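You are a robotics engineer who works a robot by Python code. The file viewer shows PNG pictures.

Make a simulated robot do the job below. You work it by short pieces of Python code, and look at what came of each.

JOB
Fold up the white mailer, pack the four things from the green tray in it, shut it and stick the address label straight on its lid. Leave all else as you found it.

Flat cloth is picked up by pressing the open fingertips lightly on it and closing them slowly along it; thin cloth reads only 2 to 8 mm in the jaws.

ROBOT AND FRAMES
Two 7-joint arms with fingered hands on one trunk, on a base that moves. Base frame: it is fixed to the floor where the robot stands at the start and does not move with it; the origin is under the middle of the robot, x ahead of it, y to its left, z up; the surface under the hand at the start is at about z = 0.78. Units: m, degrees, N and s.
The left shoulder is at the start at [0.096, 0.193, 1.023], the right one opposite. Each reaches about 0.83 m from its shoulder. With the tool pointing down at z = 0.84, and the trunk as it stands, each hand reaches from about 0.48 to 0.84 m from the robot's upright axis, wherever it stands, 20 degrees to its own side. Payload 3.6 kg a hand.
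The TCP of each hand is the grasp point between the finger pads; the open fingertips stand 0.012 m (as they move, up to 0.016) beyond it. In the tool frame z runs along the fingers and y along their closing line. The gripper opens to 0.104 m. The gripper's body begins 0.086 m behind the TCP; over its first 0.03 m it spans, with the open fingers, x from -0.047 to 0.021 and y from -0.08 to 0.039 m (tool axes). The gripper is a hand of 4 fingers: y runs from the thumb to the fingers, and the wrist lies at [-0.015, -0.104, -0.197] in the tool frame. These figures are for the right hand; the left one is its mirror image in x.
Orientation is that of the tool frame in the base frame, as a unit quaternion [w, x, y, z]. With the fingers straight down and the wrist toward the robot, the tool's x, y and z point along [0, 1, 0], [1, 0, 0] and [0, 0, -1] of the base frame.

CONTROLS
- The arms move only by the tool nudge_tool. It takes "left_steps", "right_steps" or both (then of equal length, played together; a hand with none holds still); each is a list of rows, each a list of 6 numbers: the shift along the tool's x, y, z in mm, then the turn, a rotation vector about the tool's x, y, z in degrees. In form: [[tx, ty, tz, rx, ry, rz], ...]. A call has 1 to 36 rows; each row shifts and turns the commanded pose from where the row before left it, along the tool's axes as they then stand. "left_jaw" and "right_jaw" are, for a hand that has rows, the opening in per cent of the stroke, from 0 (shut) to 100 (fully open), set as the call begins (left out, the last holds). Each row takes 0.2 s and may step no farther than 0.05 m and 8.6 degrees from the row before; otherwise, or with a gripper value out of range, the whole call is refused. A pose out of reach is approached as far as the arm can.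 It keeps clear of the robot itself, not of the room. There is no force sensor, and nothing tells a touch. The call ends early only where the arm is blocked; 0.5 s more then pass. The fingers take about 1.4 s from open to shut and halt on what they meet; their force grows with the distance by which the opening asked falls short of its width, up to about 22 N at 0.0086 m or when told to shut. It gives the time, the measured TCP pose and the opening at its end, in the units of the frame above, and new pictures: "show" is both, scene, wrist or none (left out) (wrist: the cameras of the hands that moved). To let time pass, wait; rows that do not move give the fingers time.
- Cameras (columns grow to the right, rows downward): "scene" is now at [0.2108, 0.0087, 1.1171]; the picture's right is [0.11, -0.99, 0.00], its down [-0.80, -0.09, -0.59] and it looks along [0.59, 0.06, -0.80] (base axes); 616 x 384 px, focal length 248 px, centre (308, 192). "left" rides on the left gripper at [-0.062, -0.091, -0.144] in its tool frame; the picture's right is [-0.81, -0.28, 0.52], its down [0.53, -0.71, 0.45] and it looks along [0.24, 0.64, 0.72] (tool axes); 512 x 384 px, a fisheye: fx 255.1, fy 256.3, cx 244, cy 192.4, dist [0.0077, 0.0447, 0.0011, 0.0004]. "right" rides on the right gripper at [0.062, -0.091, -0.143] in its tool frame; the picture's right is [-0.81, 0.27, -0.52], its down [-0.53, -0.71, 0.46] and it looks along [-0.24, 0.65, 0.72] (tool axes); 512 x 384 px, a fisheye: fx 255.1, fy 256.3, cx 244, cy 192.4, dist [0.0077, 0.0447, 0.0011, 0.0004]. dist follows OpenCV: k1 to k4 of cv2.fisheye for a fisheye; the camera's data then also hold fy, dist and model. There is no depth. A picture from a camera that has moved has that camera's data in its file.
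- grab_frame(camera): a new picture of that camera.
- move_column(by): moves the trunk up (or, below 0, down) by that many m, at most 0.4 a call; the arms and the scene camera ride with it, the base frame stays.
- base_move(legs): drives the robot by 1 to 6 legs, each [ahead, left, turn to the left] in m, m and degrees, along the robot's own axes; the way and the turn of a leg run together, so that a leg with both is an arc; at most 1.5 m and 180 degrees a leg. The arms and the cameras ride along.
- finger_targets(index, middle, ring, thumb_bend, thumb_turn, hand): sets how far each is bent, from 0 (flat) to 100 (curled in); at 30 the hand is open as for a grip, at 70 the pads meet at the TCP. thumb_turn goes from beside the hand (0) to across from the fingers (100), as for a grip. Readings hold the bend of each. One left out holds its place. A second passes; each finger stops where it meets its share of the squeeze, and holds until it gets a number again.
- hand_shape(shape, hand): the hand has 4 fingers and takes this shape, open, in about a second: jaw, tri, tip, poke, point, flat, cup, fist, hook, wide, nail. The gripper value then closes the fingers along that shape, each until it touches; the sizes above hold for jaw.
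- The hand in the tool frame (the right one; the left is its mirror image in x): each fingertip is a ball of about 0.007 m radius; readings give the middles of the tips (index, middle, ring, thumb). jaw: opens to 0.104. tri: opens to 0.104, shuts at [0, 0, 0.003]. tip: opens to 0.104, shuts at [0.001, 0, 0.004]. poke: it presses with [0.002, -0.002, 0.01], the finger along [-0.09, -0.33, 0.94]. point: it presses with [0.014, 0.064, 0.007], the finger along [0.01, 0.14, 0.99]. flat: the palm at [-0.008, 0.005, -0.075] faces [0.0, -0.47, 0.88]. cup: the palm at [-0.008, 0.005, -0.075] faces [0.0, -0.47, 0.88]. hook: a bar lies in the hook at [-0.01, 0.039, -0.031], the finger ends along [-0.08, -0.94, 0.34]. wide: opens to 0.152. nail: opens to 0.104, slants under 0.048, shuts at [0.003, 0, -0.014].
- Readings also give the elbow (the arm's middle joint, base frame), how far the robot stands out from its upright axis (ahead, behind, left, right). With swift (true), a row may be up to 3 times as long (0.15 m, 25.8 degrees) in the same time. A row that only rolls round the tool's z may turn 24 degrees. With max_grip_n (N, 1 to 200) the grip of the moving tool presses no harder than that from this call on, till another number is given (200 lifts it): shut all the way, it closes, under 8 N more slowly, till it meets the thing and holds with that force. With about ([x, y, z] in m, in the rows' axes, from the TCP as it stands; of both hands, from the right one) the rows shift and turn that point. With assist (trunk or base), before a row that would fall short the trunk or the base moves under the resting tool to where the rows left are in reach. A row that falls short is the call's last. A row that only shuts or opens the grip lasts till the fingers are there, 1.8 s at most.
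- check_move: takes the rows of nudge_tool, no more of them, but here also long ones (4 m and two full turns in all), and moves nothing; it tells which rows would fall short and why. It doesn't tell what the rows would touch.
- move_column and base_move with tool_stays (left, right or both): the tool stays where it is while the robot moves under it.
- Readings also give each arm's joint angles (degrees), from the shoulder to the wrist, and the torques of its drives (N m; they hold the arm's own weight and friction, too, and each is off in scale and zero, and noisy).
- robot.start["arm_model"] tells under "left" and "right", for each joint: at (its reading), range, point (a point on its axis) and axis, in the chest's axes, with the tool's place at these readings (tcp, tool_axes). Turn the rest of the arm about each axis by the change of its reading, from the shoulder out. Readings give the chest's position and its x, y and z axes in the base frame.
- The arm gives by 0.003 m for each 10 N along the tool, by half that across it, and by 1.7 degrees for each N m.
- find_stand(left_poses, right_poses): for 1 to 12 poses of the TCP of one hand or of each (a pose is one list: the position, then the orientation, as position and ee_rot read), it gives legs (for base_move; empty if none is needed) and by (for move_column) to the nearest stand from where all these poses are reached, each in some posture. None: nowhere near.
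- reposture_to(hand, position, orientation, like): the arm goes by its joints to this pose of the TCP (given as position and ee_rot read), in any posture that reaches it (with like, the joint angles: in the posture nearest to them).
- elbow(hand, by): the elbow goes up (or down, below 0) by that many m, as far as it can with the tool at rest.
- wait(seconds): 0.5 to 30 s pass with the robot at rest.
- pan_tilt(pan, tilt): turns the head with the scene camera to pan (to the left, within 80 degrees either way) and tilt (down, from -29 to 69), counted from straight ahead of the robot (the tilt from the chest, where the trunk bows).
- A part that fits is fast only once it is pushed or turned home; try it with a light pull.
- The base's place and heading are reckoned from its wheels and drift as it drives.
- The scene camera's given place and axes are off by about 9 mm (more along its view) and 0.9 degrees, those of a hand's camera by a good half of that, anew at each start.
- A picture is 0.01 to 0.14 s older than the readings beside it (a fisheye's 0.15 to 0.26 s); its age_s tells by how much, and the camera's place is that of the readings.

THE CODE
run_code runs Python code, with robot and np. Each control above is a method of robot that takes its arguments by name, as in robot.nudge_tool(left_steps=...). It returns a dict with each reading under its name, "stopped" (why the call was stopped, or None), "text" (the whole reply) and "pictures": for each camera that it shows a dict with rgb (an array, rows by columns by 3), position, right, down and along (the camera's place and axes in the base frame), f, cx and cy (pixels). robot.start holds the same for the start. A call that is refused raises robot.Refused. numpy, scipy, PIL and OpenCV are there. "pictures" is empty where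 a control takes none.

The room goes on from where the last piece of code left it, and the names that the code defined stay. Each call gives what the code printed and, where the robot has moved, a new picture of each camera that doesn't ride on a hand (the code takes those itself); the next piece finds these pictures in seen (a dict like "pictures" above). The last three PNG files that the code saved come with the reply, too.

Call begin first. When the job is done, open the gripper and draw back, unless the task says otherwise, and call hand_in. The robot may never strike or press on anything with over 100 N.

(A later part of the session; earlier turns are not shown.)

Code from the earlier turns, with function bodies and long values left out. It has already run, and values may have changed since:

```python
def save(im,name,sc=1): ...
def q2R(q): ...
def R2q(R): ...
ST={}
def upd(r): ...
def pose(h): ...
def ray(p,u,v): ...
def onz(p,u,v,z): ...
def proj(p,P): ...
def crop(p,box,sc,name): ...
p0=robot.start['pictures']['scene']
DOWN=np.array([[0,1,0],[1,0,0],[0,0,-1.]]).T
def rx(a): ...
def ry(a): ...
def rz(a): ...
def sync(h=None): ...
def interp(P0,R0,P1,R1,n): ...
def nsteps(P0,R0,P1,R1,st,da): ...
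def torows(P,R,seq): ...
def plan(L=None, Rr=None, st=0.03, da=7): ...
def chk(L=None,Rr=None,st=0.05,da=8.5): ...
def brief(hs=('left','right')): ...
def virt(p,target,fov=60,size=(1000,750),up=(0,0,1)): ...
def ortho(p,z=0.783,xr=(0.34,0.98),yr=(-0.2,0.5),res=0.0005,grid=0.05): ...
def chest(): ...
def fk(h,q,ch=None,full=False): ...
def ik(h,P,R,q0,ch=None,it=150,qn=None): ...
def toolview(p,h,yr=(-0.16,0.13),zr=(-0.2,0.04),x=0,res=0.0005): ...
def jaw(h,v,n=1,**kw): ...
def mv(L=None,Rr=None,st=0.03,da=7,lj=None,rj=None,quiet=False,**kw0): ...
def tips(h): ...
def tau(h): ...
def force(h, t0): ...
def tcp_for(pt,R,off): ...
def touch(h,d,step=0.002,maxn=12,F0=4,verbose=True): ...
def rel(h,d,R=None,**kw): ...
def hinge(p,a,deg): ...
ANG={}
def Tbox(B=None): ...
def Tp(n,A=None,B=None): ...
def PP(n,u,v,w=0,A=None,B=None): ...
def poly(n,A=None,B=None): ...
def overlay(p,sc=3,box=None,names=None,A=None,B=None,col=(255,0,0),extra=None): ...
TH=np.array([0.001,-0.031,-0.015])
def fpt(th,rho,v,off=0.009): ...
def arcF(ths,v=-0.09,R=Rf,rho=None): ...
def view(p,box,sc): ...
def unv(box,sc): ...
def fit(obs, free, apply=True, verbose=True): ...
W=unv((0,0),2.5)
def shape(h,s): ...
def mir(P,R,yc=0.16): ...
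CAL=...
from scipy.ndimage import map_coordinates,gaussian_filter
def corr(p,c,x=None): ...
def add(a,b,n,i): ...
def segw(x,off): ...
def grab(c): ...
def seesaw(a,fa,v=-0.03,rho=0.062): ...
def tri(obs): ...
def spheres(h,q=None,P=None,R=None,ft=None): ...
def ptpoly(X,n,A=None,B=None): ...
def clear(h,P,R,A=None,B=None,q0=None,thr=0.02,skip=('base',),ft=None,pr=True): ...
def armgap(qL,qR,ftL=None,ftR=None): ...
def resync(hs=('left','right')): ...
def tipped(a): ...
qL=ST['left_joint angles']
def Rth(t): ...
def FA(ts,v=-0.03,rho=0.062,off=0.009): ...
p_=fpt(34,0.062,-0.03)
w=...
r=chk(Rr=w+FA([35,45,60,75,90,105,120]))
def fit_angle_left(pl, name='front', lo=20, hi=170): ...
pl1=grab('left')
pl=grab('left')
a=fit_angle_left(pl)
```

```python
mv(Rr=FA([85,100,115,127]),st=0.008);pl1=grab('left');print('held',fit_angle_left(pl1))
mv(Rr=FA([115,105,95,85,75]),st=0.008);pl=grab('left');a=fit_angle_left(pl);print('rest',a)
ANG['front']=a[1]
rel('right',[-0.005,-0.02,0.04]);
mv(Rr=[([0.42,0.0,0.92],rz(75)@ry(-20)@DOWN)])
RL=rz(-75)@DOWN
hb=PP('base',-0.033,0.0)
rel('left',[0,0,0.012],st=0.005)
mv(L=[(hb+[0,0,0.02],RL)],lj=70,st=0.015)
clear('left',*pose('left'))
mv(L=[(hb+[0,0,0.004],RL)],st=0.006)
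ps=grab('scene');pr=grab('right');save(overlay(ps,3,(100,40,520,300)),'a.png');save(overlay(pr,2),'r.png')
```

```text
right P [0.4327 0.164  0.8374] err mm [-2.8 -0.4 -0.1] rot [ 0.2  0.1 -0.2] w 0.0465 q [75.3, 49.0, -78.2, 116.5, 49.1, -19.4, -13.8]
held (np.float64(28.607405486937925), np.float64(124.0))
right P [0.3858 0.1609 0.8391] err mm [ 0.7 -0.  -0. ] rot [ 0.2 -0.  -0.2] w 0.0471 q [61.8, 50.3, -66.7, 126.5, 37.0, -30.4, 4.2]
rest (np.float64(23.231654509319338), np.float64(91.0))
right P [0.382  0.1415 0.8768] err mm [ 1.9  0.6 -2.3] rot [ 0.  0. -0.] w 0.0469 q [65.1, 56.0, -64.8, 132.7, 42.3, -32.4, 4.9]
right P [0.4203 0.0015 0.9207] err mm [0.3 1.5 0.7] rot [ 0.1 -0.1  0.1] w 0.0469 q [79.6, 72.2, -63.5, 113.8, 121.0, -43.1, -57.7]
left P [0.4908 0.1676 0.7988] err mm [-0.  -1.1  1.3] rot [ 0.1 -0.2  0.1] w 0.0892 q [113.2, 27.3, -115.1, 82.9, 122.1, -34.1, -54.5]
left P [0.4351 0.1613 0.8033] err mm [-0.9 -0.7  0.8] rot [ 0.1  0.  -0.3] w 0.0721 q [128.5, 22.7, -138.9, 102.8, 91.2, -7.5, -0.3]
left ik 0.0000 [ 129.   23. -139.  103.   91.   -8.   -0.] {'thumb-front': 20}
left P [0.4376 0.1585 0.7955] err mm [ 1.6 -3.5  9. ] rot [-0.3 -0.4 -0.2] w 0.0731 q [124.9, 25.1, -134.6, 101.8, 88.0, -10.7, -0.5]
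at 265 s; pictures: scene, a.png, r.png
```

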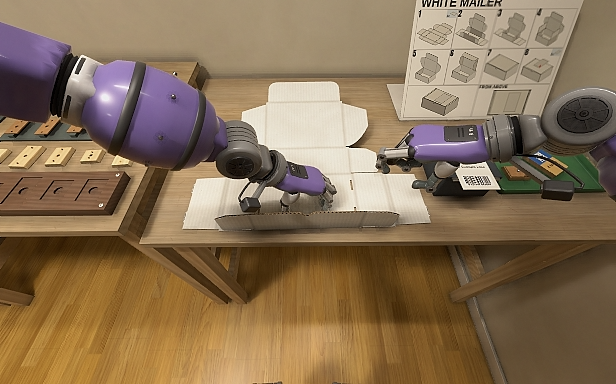

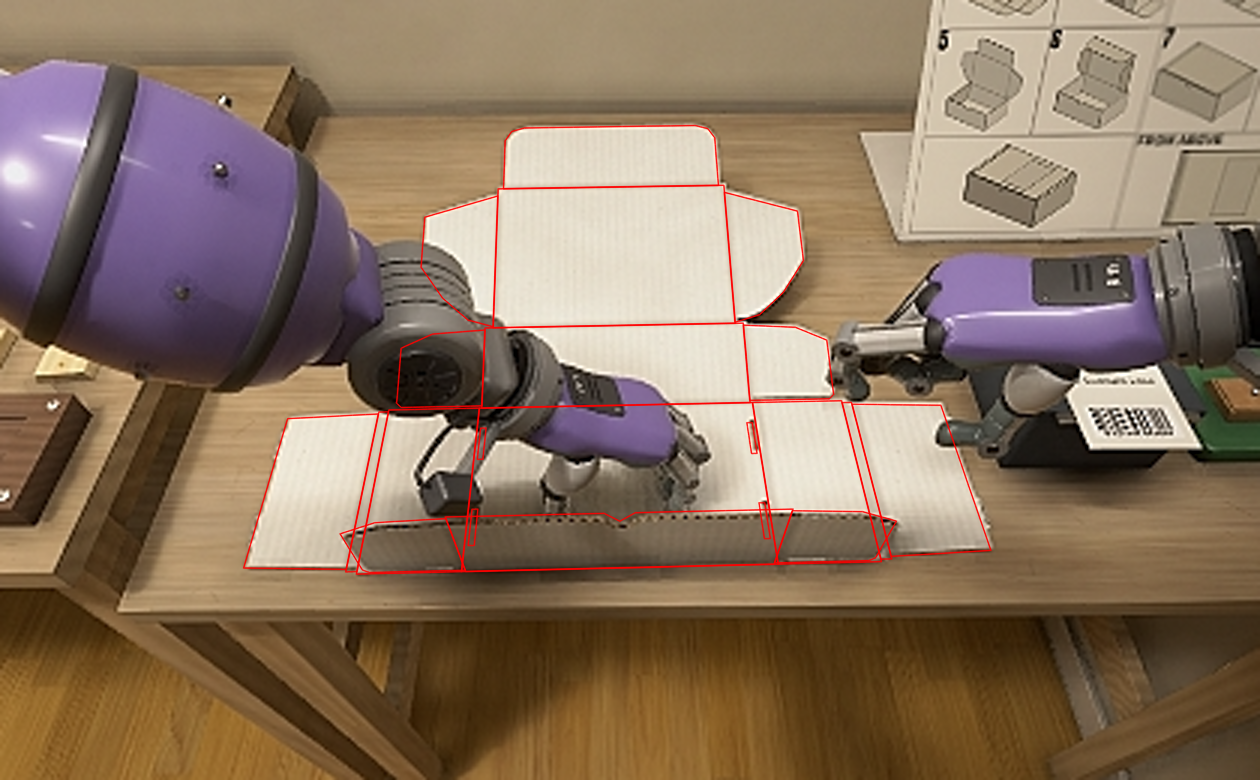

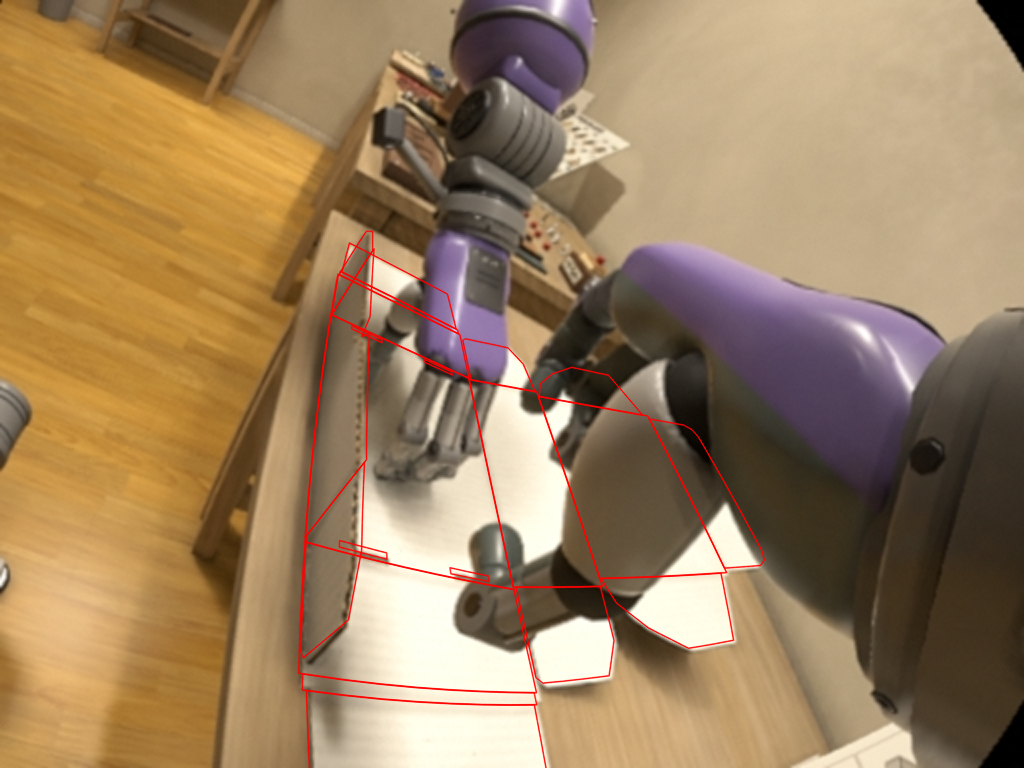

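```python
ANG['front']=88.5
rel('left',[0,0,0.014],st=0.005)
upd(robot.elbow(hand='left',by=-0.06))
r=upd(robot.base_move(legs=[[0.08,0,0]],tool_stays='both'));print(r['stopped'],ST['robot x, y, heading'],ST['chest position'],ST['stands out']);resync();brief()
robot.pan_tilt(pan=0,tilt=60)
def Rw(t): return ry(-min(t,70))@rz(80)@ry(-20)@DOWN
def wingpt(t,lid=0,u=0.238,v=-0.160,off=0.009): return PP('wingR',u,v,-off,A=dict(ANG,back=t,lid=lid))
def WA(ts): return [(tcp_for(wingpt(t,np.interp(t,[16,36,90],[0,10,14])),Rw(t+10),TH),Rw(t+10)) for t in ts]
for t in(16,40,60,80,90):
    P,R=WA([t])[0];A=dict(ANG,back=t,lid=np.interp(t,[16,36,90],[0,10,14]))
    qR,_=clear('right',P,R,A,thr=0.012);qL,_=clear('left',*pose('left'),A,thr=0.012);print(t,P,armgap(qL,qR))
```

```text
left P [0.4373 0.1614 0.8011] err mm [ 1.3 -0.6  0.6] rot [ 0.1 -0.1 -0.3] w 0.0742 q [122.1, 28.1, -129.2, 102.4, 86.3, -16.0, -1.6]
None [0.0611, 0.1587, -0.2] [0.1092, 0.1581, 1.1816] [0.43, 0.26, 0.444, 0.569]
left resync mm [-0.3 -1.  -0.2] [ 0.14  0.04 -0.18]
right resync mm [-1.1  1.7 -0.4] [ 0.06 -0.02  0.01]
left P [0.4345 0.1609 0.801 ] err mm [-1.2 -0.1  0.7] rot [-0.  -0.  -0.1] w 0.0731 q [101.8, 40.7, -107.2, 119.5, 55.6, -36.7, 14.9]
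right P [0.4187 0.0015 0.9195] err mm [-0.2 -0.2 -0.1] rot [ 0. -0.  0.] w 0.0469 q [71.4, 84.7, -64.0, 129.6, 122.0, -33.3, -60.0]
right ik 0.0000 [  80.   30.  -55.   52.  122.  -51. -110.] {'index-lid': 5, 'index-wingR': 5, 'thumb-wingR': -4}
left ik 0.0000 [ 102.   41. -107.  119.   56.  -37.   15.] {}
16 [0.7158 0.044  0.8187] (201, 'palm', 'palm')
right ik 0.0000 [  66.   45.  -47.   87.  121.  -32. -119.] {'index-lid': 2, 'index-wingR': 2, 'thumb-wingR': -4}
left ik 0.0000 [ 102.   41. -107.  119.   56.  -37.   15.] {}
40 [0.6767 0.0428 0.8957] (158, 'palm', 'palm')
right ik 0.0000 [  47.   47.  -31.  103.  125.  -26. -143.] {'index-lid': 1, 'index-wingR': 2, 'thumb-wingR': -4}
left ik 0.0000 [ 102.   41. -107.  119.   56.  -37.   15.] {}
60 [0.6282 0.0413 0.9335] (124, 'palm', 'palm')
right ik 0.0002 [  37.   55.  -27.  117.  125.  -19. -140.] {'index-lid': -4, 'index-wingR': -4, 'middle-lid': 12, 'middle-wingR': 5, 'ring-lid': 6, 'ring-tuck': 10, 'ring-wingR': 1, 'thumb-wingR': -4}
left ik 0.0000 [ 102.   41. -107.  119.   56.  -37.   15.] {}
80 [0.5716 0.0395 0.9501] (106, 'palm', 'index')
right ik 0.0000 [  29.   57.  -22.  123.  124.  -18. -140.] {'index-lid': -8, 'index-wingR': -6, 'middle-lid': 5, 'middle-wingR': -1, 'ring-lid': 0, 'ring-tuck': 5, 'ring-wingR': 1, 'thumb-wingR': -4}
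left ik 0.0000 [ 102.   41. -107.  119.   56.  -37.   15.] {}
90 [0.5421 0.0386 0.9504] (98, 'palm', 'index')
at 271 s; pictures: scene
```

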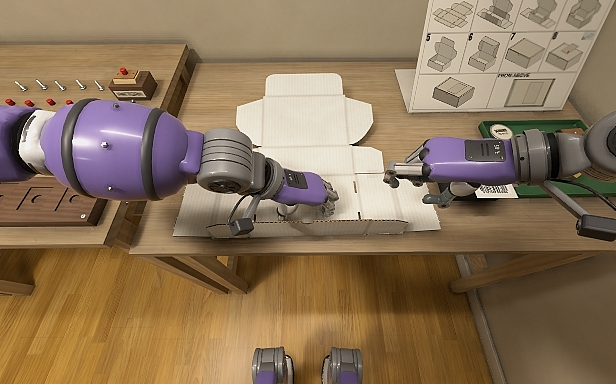

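```python
upd(robot.finger_targets(index=95,hand='right'));print(ST['right_fingertips'],ST['right_bend'])
p0c=corr(p0,'scene');pc=CAL[11][1];pc=corr(pc,'scene')
crop(pc,(420,100,616,210),8,'a.png');crop(p0c,(390,90,616,210),8,'b.png')
print(pc['position'],p0c['position'])
```

```text
[[0.0079, 0.0052, -0.0227], [-0.0095, -0.0032, -0.0474], [-0.0245, -0.0072, -0.0554], [0.0006, -0.0309, -0.0139]] [79.0, 93.0, 95.0, 39.0, 100.0]
[0.1086 0.1561 1.1332] [0.2104 0.0065 1.1185]
at 272 s; pictures: scene, a.png, b.png
```

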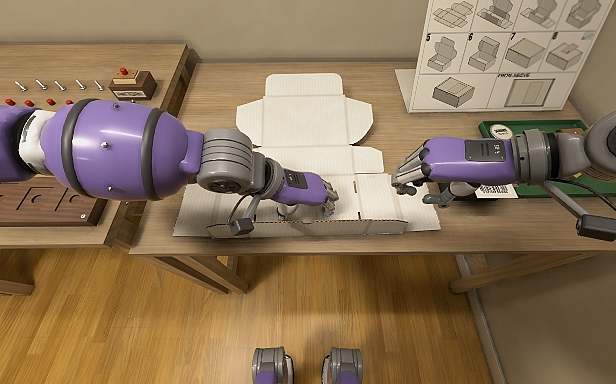

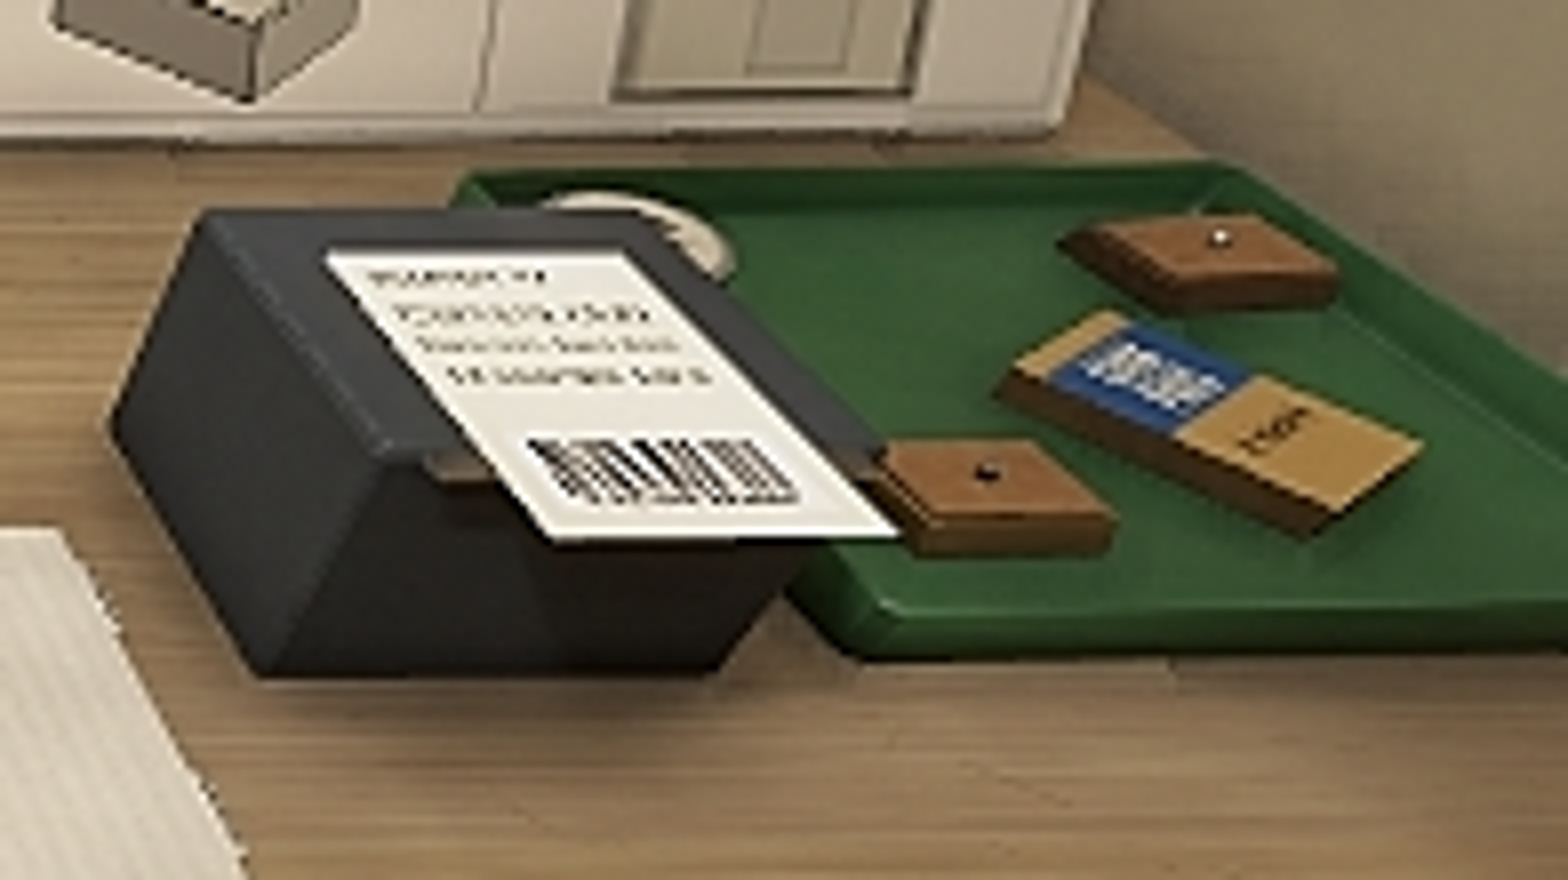

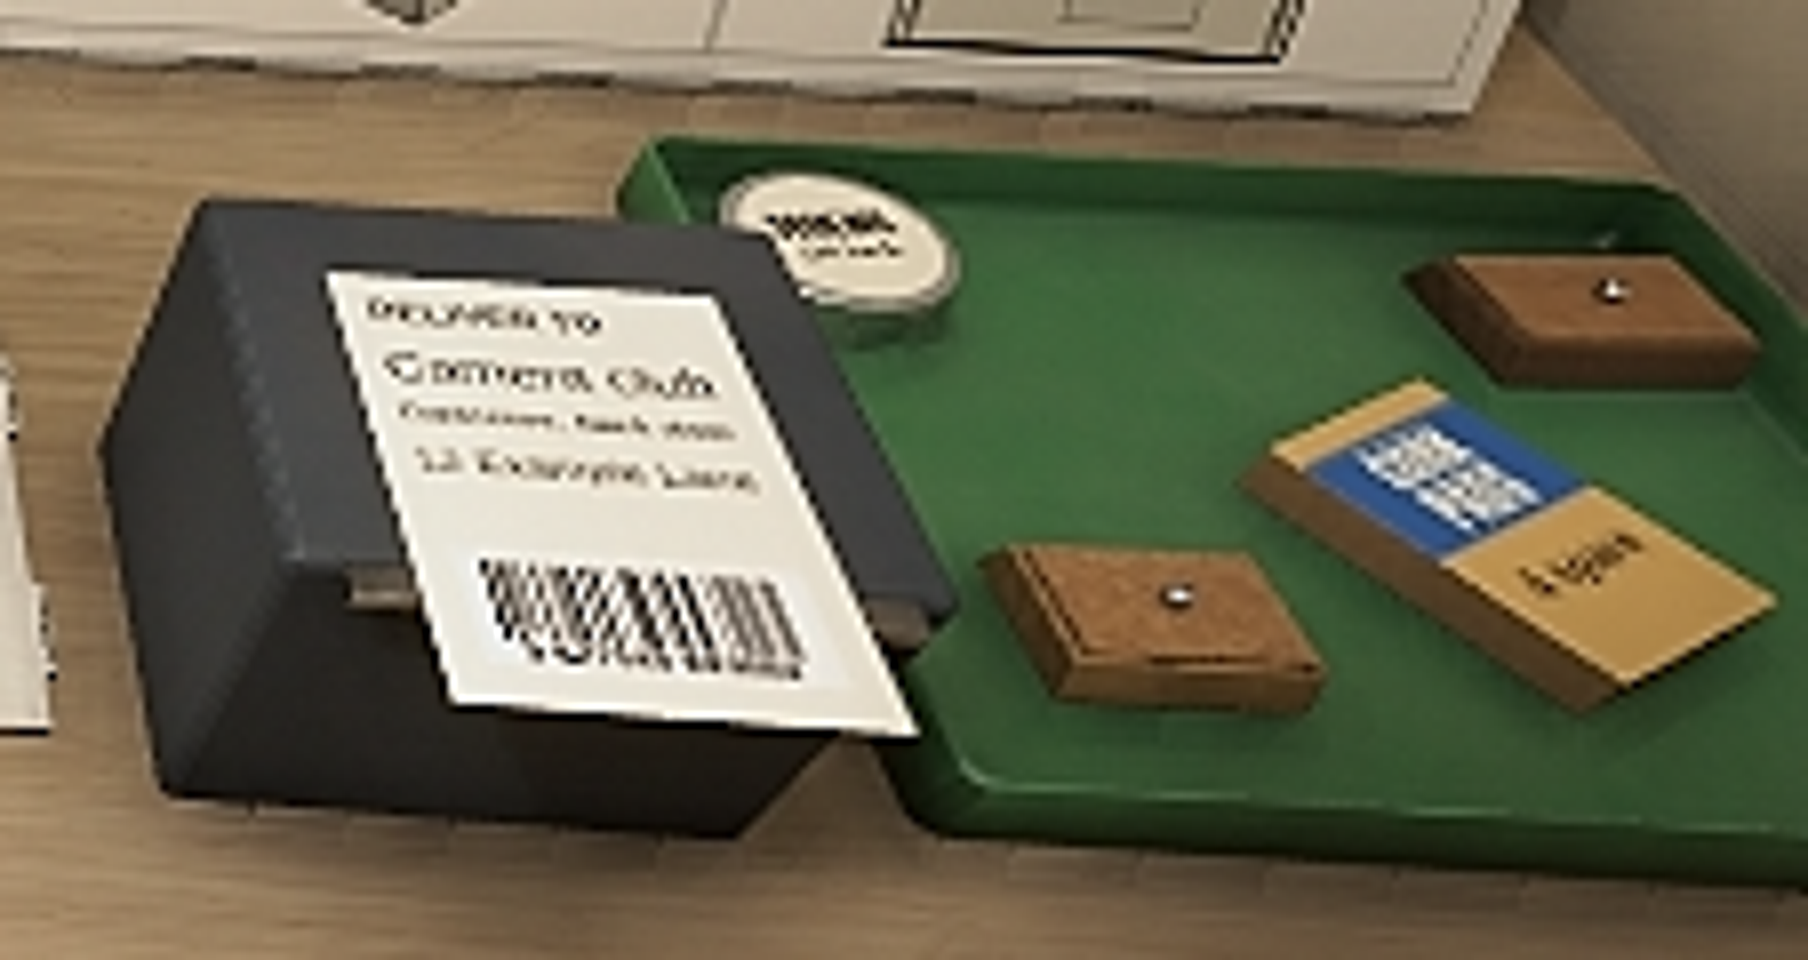

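```python
A_=unv((420,100),8);B_=unv((390,90),8)
LAB={}
for n,a,b in[('blkTopBL',(203,208),(203,200)),('blkTopFL',(385,458),(295,563)),('blkTopBR',(650,210),(765,232)),('labBL',(325,252),(327,272)),('labBR',(625,252),(715,297)),('labFL',(553,540),(452,703)),('labFR',(900,537),(918,738)),('blkBotFL',(255,678),(163,795))]:
    LAB[n],e=tri([(pc,A_(*a)),(p0c,B_(*b))]);print(n,LAB[n],e)
upd(robot.wait(seconds=1));print(ST['right_fingertips'],ST['right_bend'])
def obst(h,P,R,q0=None,thr=0.03):
    q,e=ik(h,np.array(P,float),R,q0 if q0 is not None else ST[h+'_joint angles']);out={}
    for nm,X,r in spheres(h,q,np.array(P,float),R):
        for on,lo,hi in[('block',(0.44,-0.25,0.7),(0.60,-0.133,0.862)),('table',(0.364,-0.6,0.74),(0.98,0.51,0.78)),('table2',(0.3,0.53,0.7),(1,2,0.90))]:
            d=np.linalg.norm(X-np.clip(X,lo,hi))-r
            if d<thr: out[nm+'-'+on]=min(out.get(nm+'-'+on,999),round(d*1000))
        n=np.array([-np.cos(.26),0,np.sin(.26)]);dd=(X-[0.755,0,0.78])@n
        d=np.linalg.norm([max(dd,0),max(X[1]+0.108,0),max(X[2]-1.09,0)])-r
        if d<thr: out[nm+'-sheet']=min(out.get(nm+'-sheet',999),round(d*1000))
    return out
for t in(16,40,60,80,90):
    P,R=WA([t])[0];print(t,obst('right',P,R))
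```

```text
blkTopBL [ 0.5882 -0.1367  0.854 ] [0.1, 0.1]
blkTopFL [ 0.4831 -0.1398  0.8508] [0.3, 0.4]
blkTopBR [ 0.5751 -0.2442  0.8629] [0.6, 0.8]
labBL [ 0.562 -0.157  0.857] [0.1, 0.1]
labBR [ 0.5592 -0.2317  0.8592] [0.2, 0.2]
labFL [ 0.4475 -0.1584  0.8556] [0.3, 0.4]
labFR [ 0.449  -0.2355  0.8552] [0.1, 0.1]
blkBotFL [ 0.4835 -0.1391  0.7796] [0.2, 0.2]
[[0.005, -0.0097, -0.0447], [-0.0095, -0.0032, -0.0474], [-0.0245, -0.0072, -0.0554], [0.0006, -0.0309, -0.0139]] [92.0, 93.0, 95.0, 39.0, 100.0]
16 {'cam-block': 22, 'thumb-table': 29}
40 {}
60 {'cam-block': 23}
80 {}
90 {}
at 273 s; pictures: scene
```

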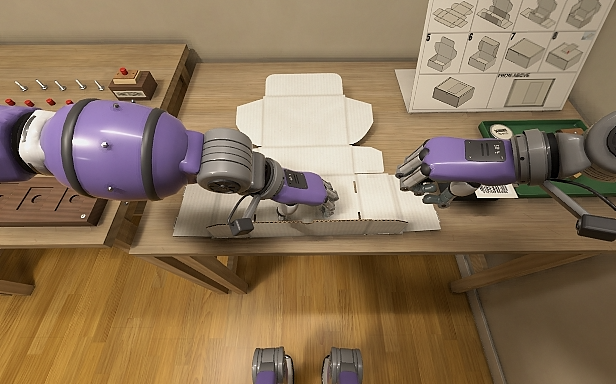

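```python
def Rw(t): return ry(-min(t,65))@rz(80)@ry(-10)@DOWN
for t in(16,40,60,80,90):
    P,R=WA([t])[0];A=dict(ANG,back=t,lid=np.interp(t,[16,36,90],[0,10,14]))
    qR,_=clear('right',P,R,A,thr=0.012);print(obst('right',P,R))
mv(L=[(hb+[0,0,0.005],RL)],st=0.006)
R0=Rw(20)
pa=wingpt(16,v=-0.195,off=0.016);pb=wingpt(16,off=0.016)
w=[(tcp_for([0.58,-0.02,0.93],R0,TH),R0),(tcp_for(pa+[0,0,0.07],R0,TH),R0),(tcp_for(pa,R0,TH),R0),(tcp_for(pb,R0,TH),R0)]
for P,R in w: print(obst('right',P,R))
r=chk(Rr=w+WA([18,25,35,45,55,65,75,85]))
if 'every row' in r['text']:
    mv(Rr=w[:3]);mv(Rr=w[3:],st=0.01)
    pr=grab('right');a1=overlay(pr,1.8)
    mv(Rr=WA([18,25,35,45,55]),st=0.012)
    A=dict(ANG,back=55,lid=11)
    pr=grab('right');ps=grab('scene');save(np.hstack([a1,overlay(pr,1.8,A=A)]),'r.png');save(overlay(ps,3,(100,10,520,280),A=A),'a.png')
```

```text
right ik 0.0001 [ 82.  32. -61.  60. 108. -43. -93.] {'index-wingR': 9, 'thumb-wingR': -4}
{'thumb-table': 29}
right ik 0.0000 [ 75.  50. -62.  94.  98. -19. -90.] {'index-wingR': 9, 'middle-wingR': 9, 'ring-wingR': 9, 'thumb-wingR': -3}
{}
right ik 0.0001 [ 69.  59. -63. 111.  58.  -3. -61.] {'index-wingR': 9, 'middle-lid': 10, 'middle-wingR': 7, 'ring-lid': 8, 'ring-wingR': 5, 'thumb-wingR': -3}
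{}
right ik 0.0001 [ 53.  64. -48. 124.  35.  -9. -40.] {'index-lid': 8, 'index-wingR': 6, 'middle-lid': -1, 'middle-wingR': -2, 'ring-lid': -5, 'ring-tuck': 1, 'ring-wingR': -5, 'thumb-wingR': -4}
{}
right ik 0.0001 [ 44.  66. -41. 130.  25.  -9. -32.] {'index-lid': 4, 'index-wingR': 4, 'middle-lid': -8, 'middle-wingR': -8, 'ring-lid': 4, 'ring-tuck': 6, 'ring-wingR': 4, 'thumb-wingR': -5}
{}
left P [0.4356 0.1591 0.7939] err mm [-0.4 -2.9  6.4] rot [-0.4 -0.2 -0.3] w 0.0713 q [100.7, 40.5, -107.2, 118.5, 54.7, -35.6, 14.4]
{}
{}
{'cam-block': 25, 'thumb-table': 22}
{'thumb-table': 22}
every row is in reach
right fingertips at the last pose, as now bent (base frame): [[0.517, 0.018, 0.96], [0.524, 0.025, 0.974], [0.524, 0.017, 0.99], [0.552, 0.005, 0.945]]
right P [0.7201 0.0085 0.8038] err mm [-0.5  0.5 -1.7] rot [ 0.3  0.1 -0.1] w 0.0254 q [84.7, 30.6, -59.9, 48.9, 112.7, -52.7, -97.7]
right P [0.7178 0.0422 0.8052] err mm [-1.7 -0.8 -0.3] rot [ 0.2  0.1 -0.1] w 0.0254 q [84.7, 28.8, -61.3, 52.6, 109.2, -49.3, -92.1]
right P [0.6457 0.0414 0.9243] err mm [-1.1  0.8  1.2] rot [0.1 0.2 0.1] w 0.026 q [67.0, 56.3, -59.3, 107.4, 85.9, -5.1, -89.7]
at 282 s; pictures: scene, r.png, a.png
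```

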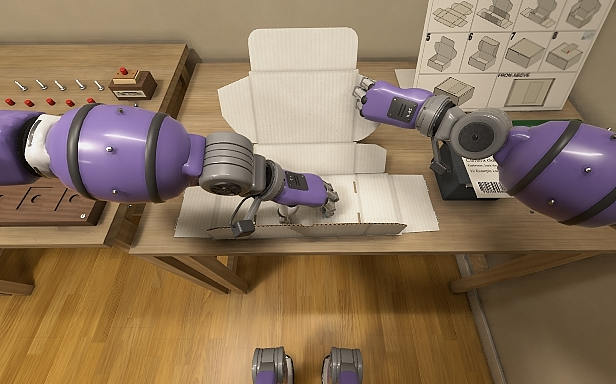

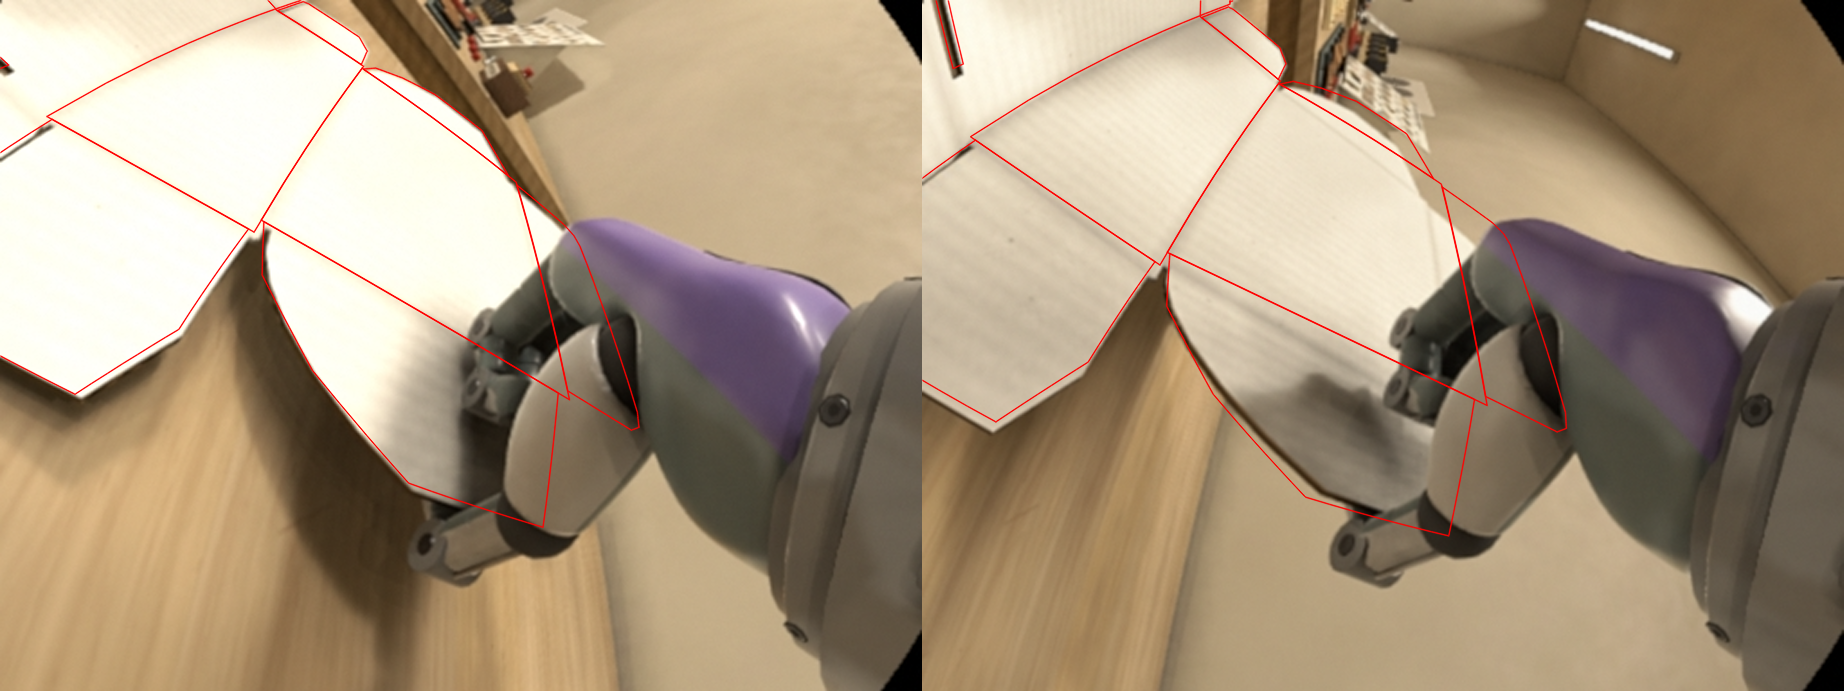

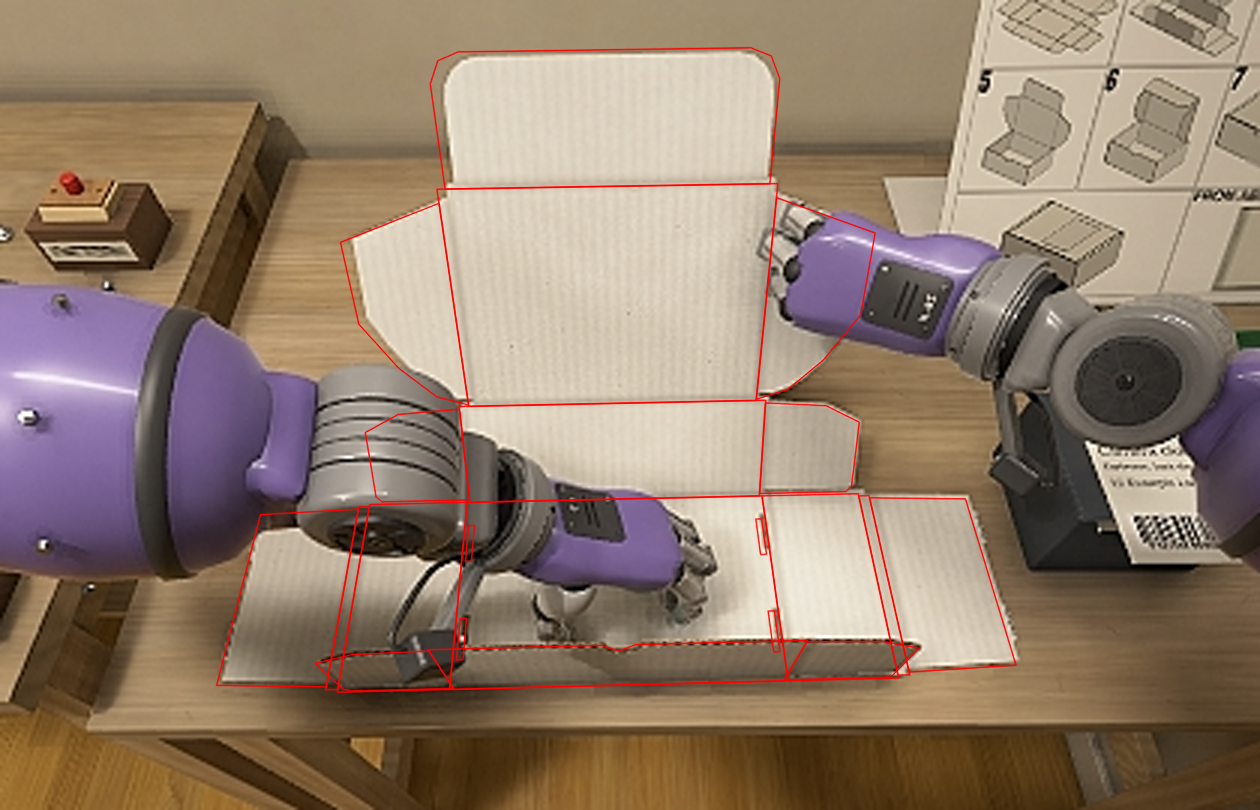

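```python
def Rw(t): return ry(-min(t,88))@rz(80)@ry(-10)@DOWN
def WA(ts): return [(tcp_for(wingpt(t,np.interp(t,[16,36,90],[0,10,14]),v=-0.157),Rw(t+10),TH),Rw(t+10)) for t in ts]
for t in(65,80,92):
    P,R=WA([t])[0];A=dict(ANG,back=t-2,lid=11)
    qR,_=clear('right',P,R,A,thr=0.012);qL,_=clear('left',*pose('left'),A,thr=0.02);print(obst('right',P,R),armgap(qL,qR))
r=chk(Rr=WA([65,75,85,92]))
if 'every row' in r['text']:
    mv(Rr=WA([65,75,85,92]),st=0.012)
    A=dict(ANG,back=90,lid=11)
    pr=grab('right');ps=grab('scene');a1=overlay(pr,1.8,A=A);b1=overlay(ps,2,(100,0,520,280),A=A)
    mv(Rr=WA([80,70,60,50,42]),st=0.012)
    A=dict(ANG,back=56,lid=0)
    pr=grab('right');ps=grab('scene');save(np.hstack([a1,overlay(pr,1.8,A=A)]),'r.png');save(np.hstack([b1,overlay(ps,2,(100,0,520,280),A=A)]),'a.png')
```

```text
right ik 0.0001 [ 59.  59. -56. 113.  79.   4. -94.] {'thumb-wingR': -6}
left ik 0.0000 [ 101.   40. -107.  119.   54.  -36.   15.] {}
{} (110, 'palm', 'palm')
right ik 0.0000 [ 52.  63. -59. 119.  70.  19. -99.] {'thumb-wingR': -8}
left ik 0.0000 [ 101.   40. -107.  119.   54.  -36.   15.] {}
{} (91, 'palm', 'palm')
right ik 0.0000 [  38.   64.  -48.  125.   68.   18. -102.] {'ring-wingR': 11, 'thumb-wingR': -9}
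left ik 0.0000 [ 101.   40. -107.  119.   54.  -36.   15.] {}
{} (85, 'palm', 'palm')
every row is in reach
right fingertips at the last pose, as now bent (base frame): [[0.494, 0.021, 0.945], [0.495, 0.028, 0.96], [0.489, 0.02, 0.975], [0.532, 0.007, 0.945]]
right P [0.5412 0.0421 0.9523] err mm [0.9 1.8 1.4] rot [-0.1 -0.1  0.3] w 0.0258 q [41.3, 64.8, -51.0, 124.6, 70.4, 19.1, -103.2]
right P [0.676  0.0438 0.8969] err mm [-0.9 -0.7  0.4] rot [-0.1  0.2  0.2] w 0.0263 q [71.8, 49.4, -57.7, 96.2, 92.8, -19.7, -88.1]
at 288 s; pictures: scene, r.png, a.png
```

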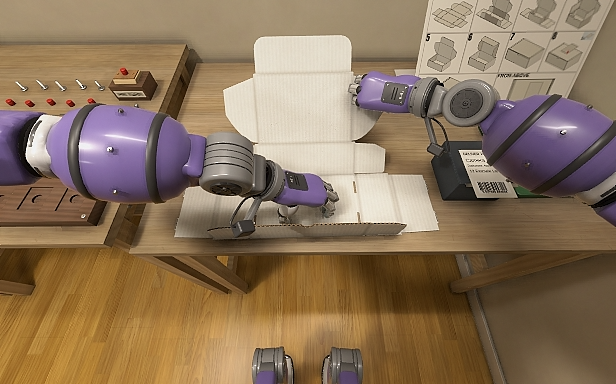

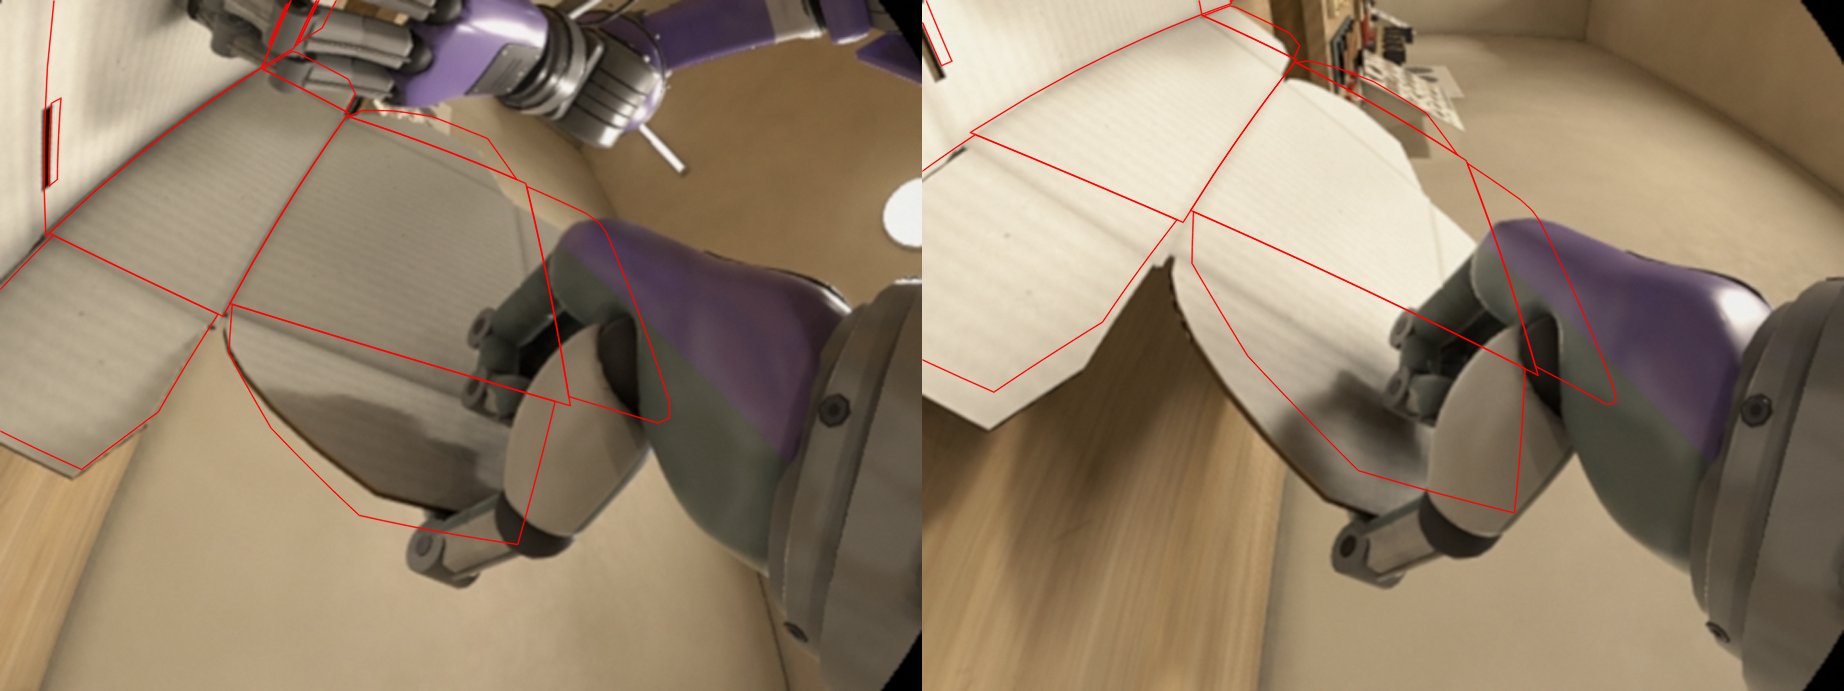

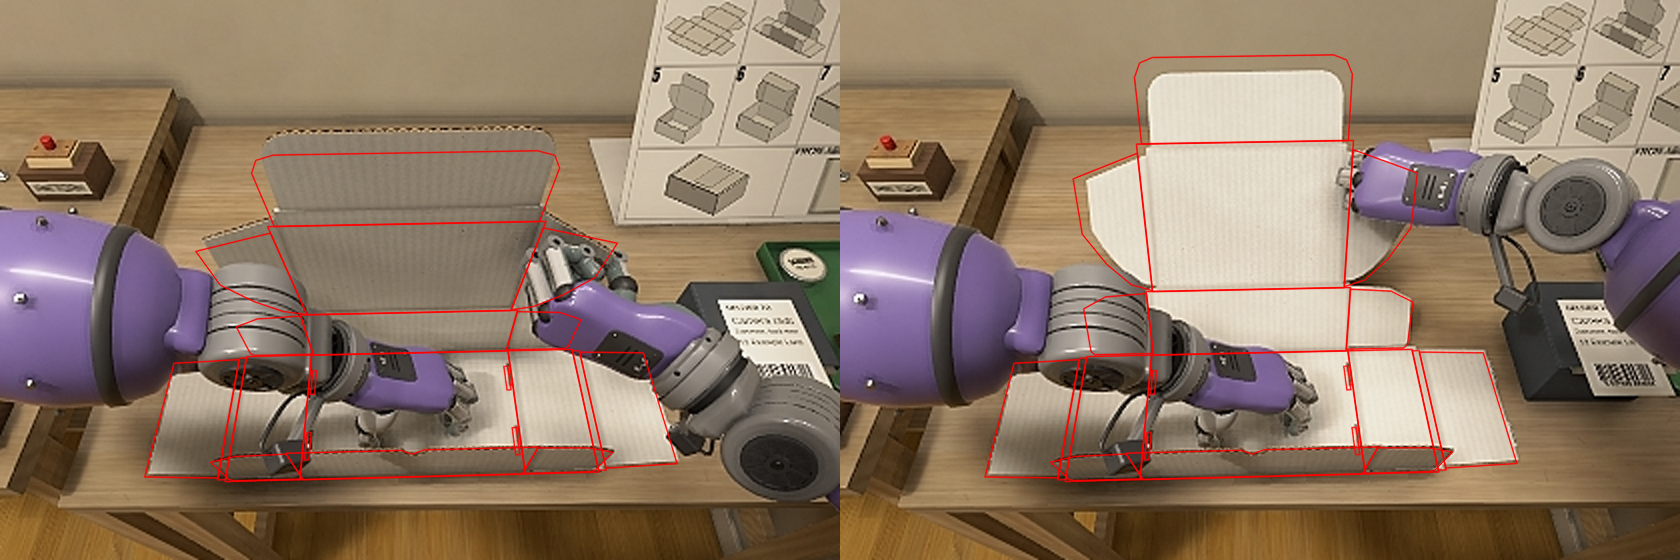

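```python
rel('right',[0,-0.03,0.004],st=0.01);rel('right',[-0.02,-0.06,0.03])
ps=grab('scene');pr=grab('right')
save(view(ps,(160,10,460,260),5),'a.png');save(pr['rgb'],'r.png',2.5)
```

```text
right P [0.6771 0.0148 0.9013] err mm [0.2 0.3 0.8] rot [-0.2 -0.   0. ] w 0.0253 q [68.8, 51.5, -52.5, 95.2, 101.5, -22.8, -97.6]
right P [ 0.6557 -0.0484  0.93  ] err mm [-1.2 -2.9 -0.5] rot [-0.2 -0.   0.1] w 0.0253 q [62.6, 60.2, -42.4, 98.7, 112.9, -28.7, -106.0]
at 291 s; pictures: scene, a.png, r.png
```

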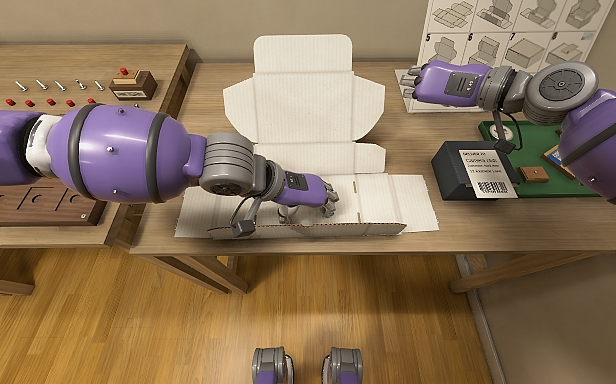

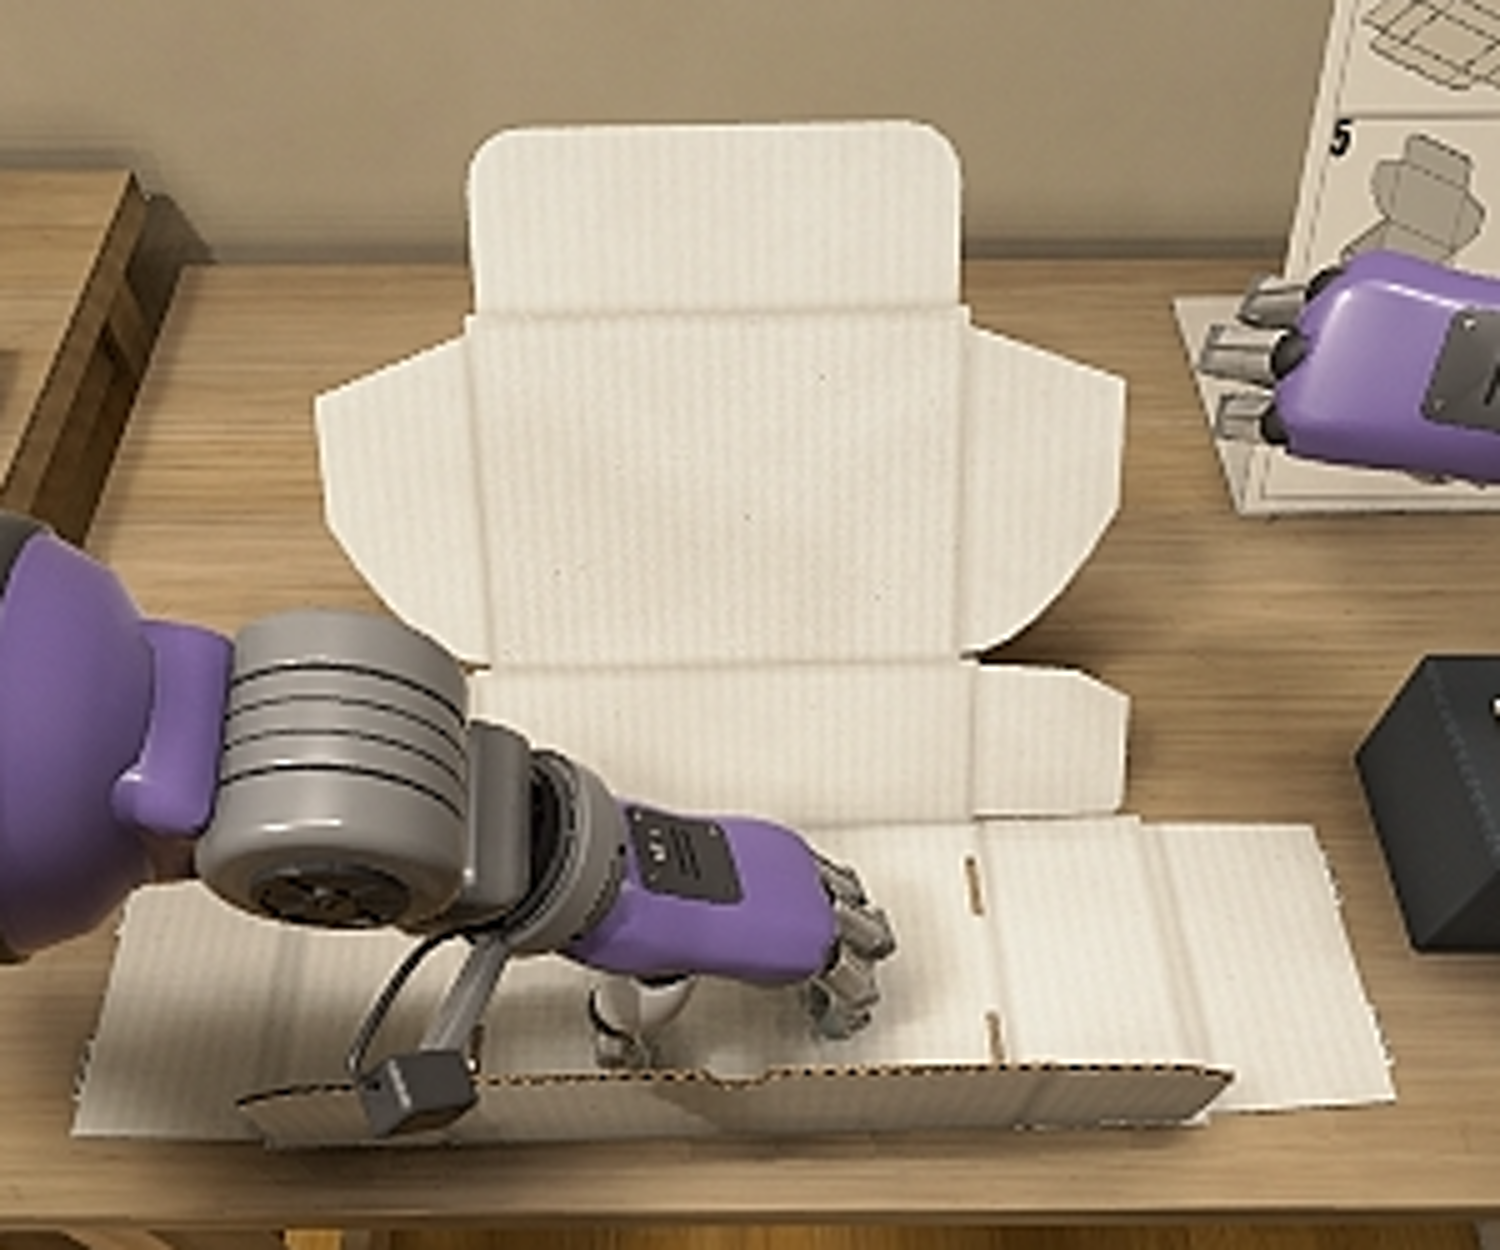

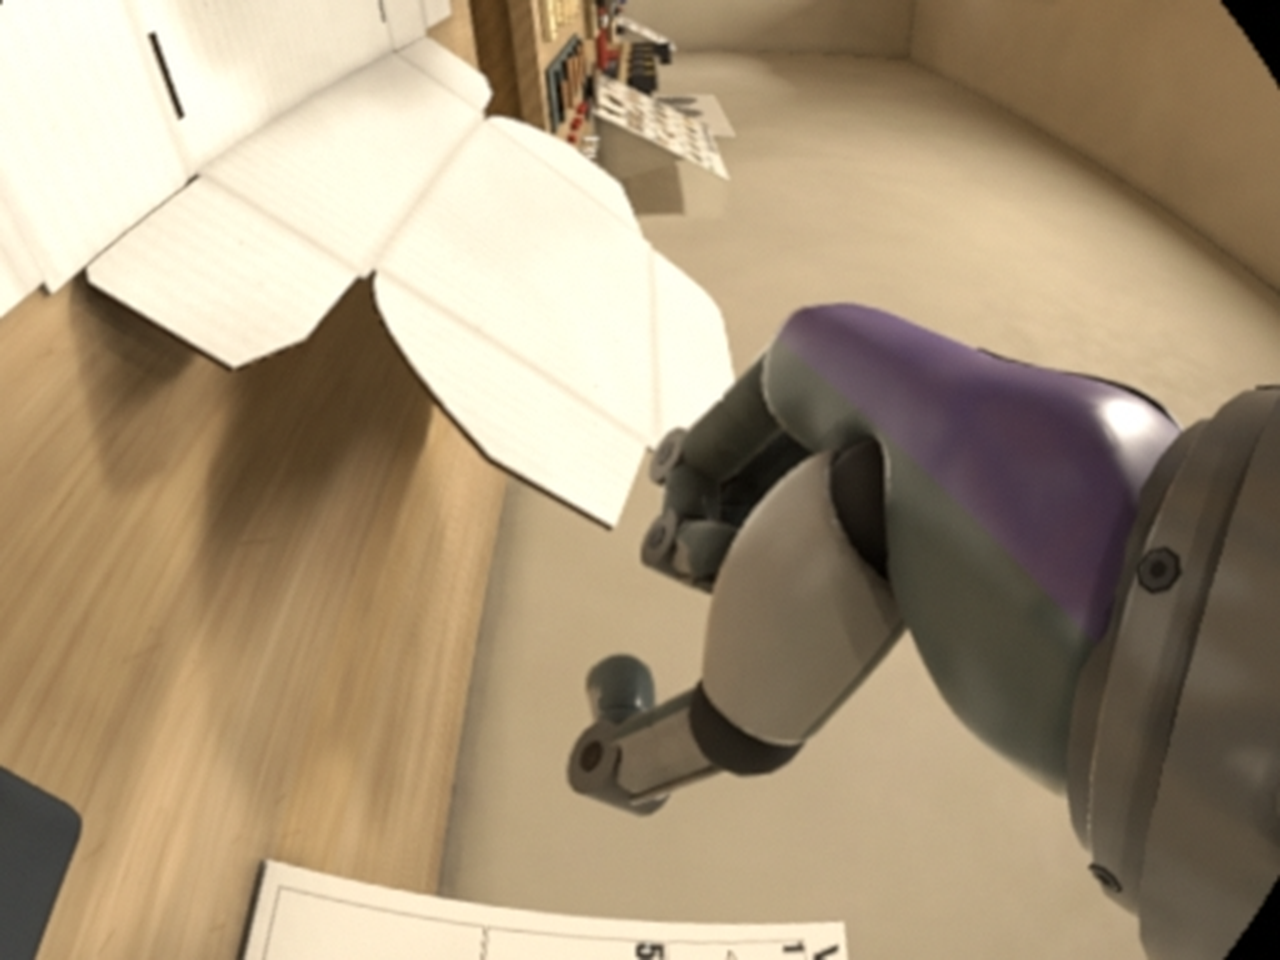

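```python
S=unv((160,10),5)
ANG.update(back=48,lid=0,wingR=0)
o=[(ps,'inL',-.068,.271,S(73,1133)),(ps,'inR',-.068,-.271,S(1394,1099)),(ps,'inR',.068,-.271,S(1312,827)),(ps,'base',.054,-.109,S(971,857)),(ps,'base',.023,-.109,S(979,913)),
(ps,'wingL',.265,.171,S(315,400)),(ps,'wingR',.265,-.171,S(1126,381)),(ps,'wingR',.212,-.171,S(1118,507)),(ps,'wingL',.212,.171,S(327,520)),(ps,'lid',.295,.105,S(465,317)),(ps,'lid',.295,-.105,S(969,306)),
(ps,'bearR',.132,-.183,S(1130,697)),(ps,'bearR',.145,-.159,S(1082,671)),(ps,'fearL',-.132,.183,S(236,1103)),(ps,'fearR',-.132,-.183,S(1233,1076)),
(pr,'wingR',.265,-.171,W(611,526)),(pr,'wingR',.212,-.171,W(490,458)),(pr,'bearR',.132,-.183,W(236,367)),(pr,'bearR',.145,-.159,W(306,339)),(pr,'base',.023,-.109,W(153,34)),(pr,'base',.054,-.109,W(181,117))]
fit(o,['x','y','yaw','front','back','lid','wingR'])
```

```text
{'x': 0.4736, 'y': 0.1607, 'yaw': 1.9068, 'front': 85.3589, 'back': 48.0899, 'lid': -4.4363, 'wingR': 8.0458} res px [0.4 0.5 0.9 0.6 0.7 1.4 1.3 0.1 0.8 0.8 0.4 0.9 1.4 0.4 0.7 2.9 0.4 0.2 0.4 3.  1.1]
at 291 s; pictures: none, as the robot has not moved
```

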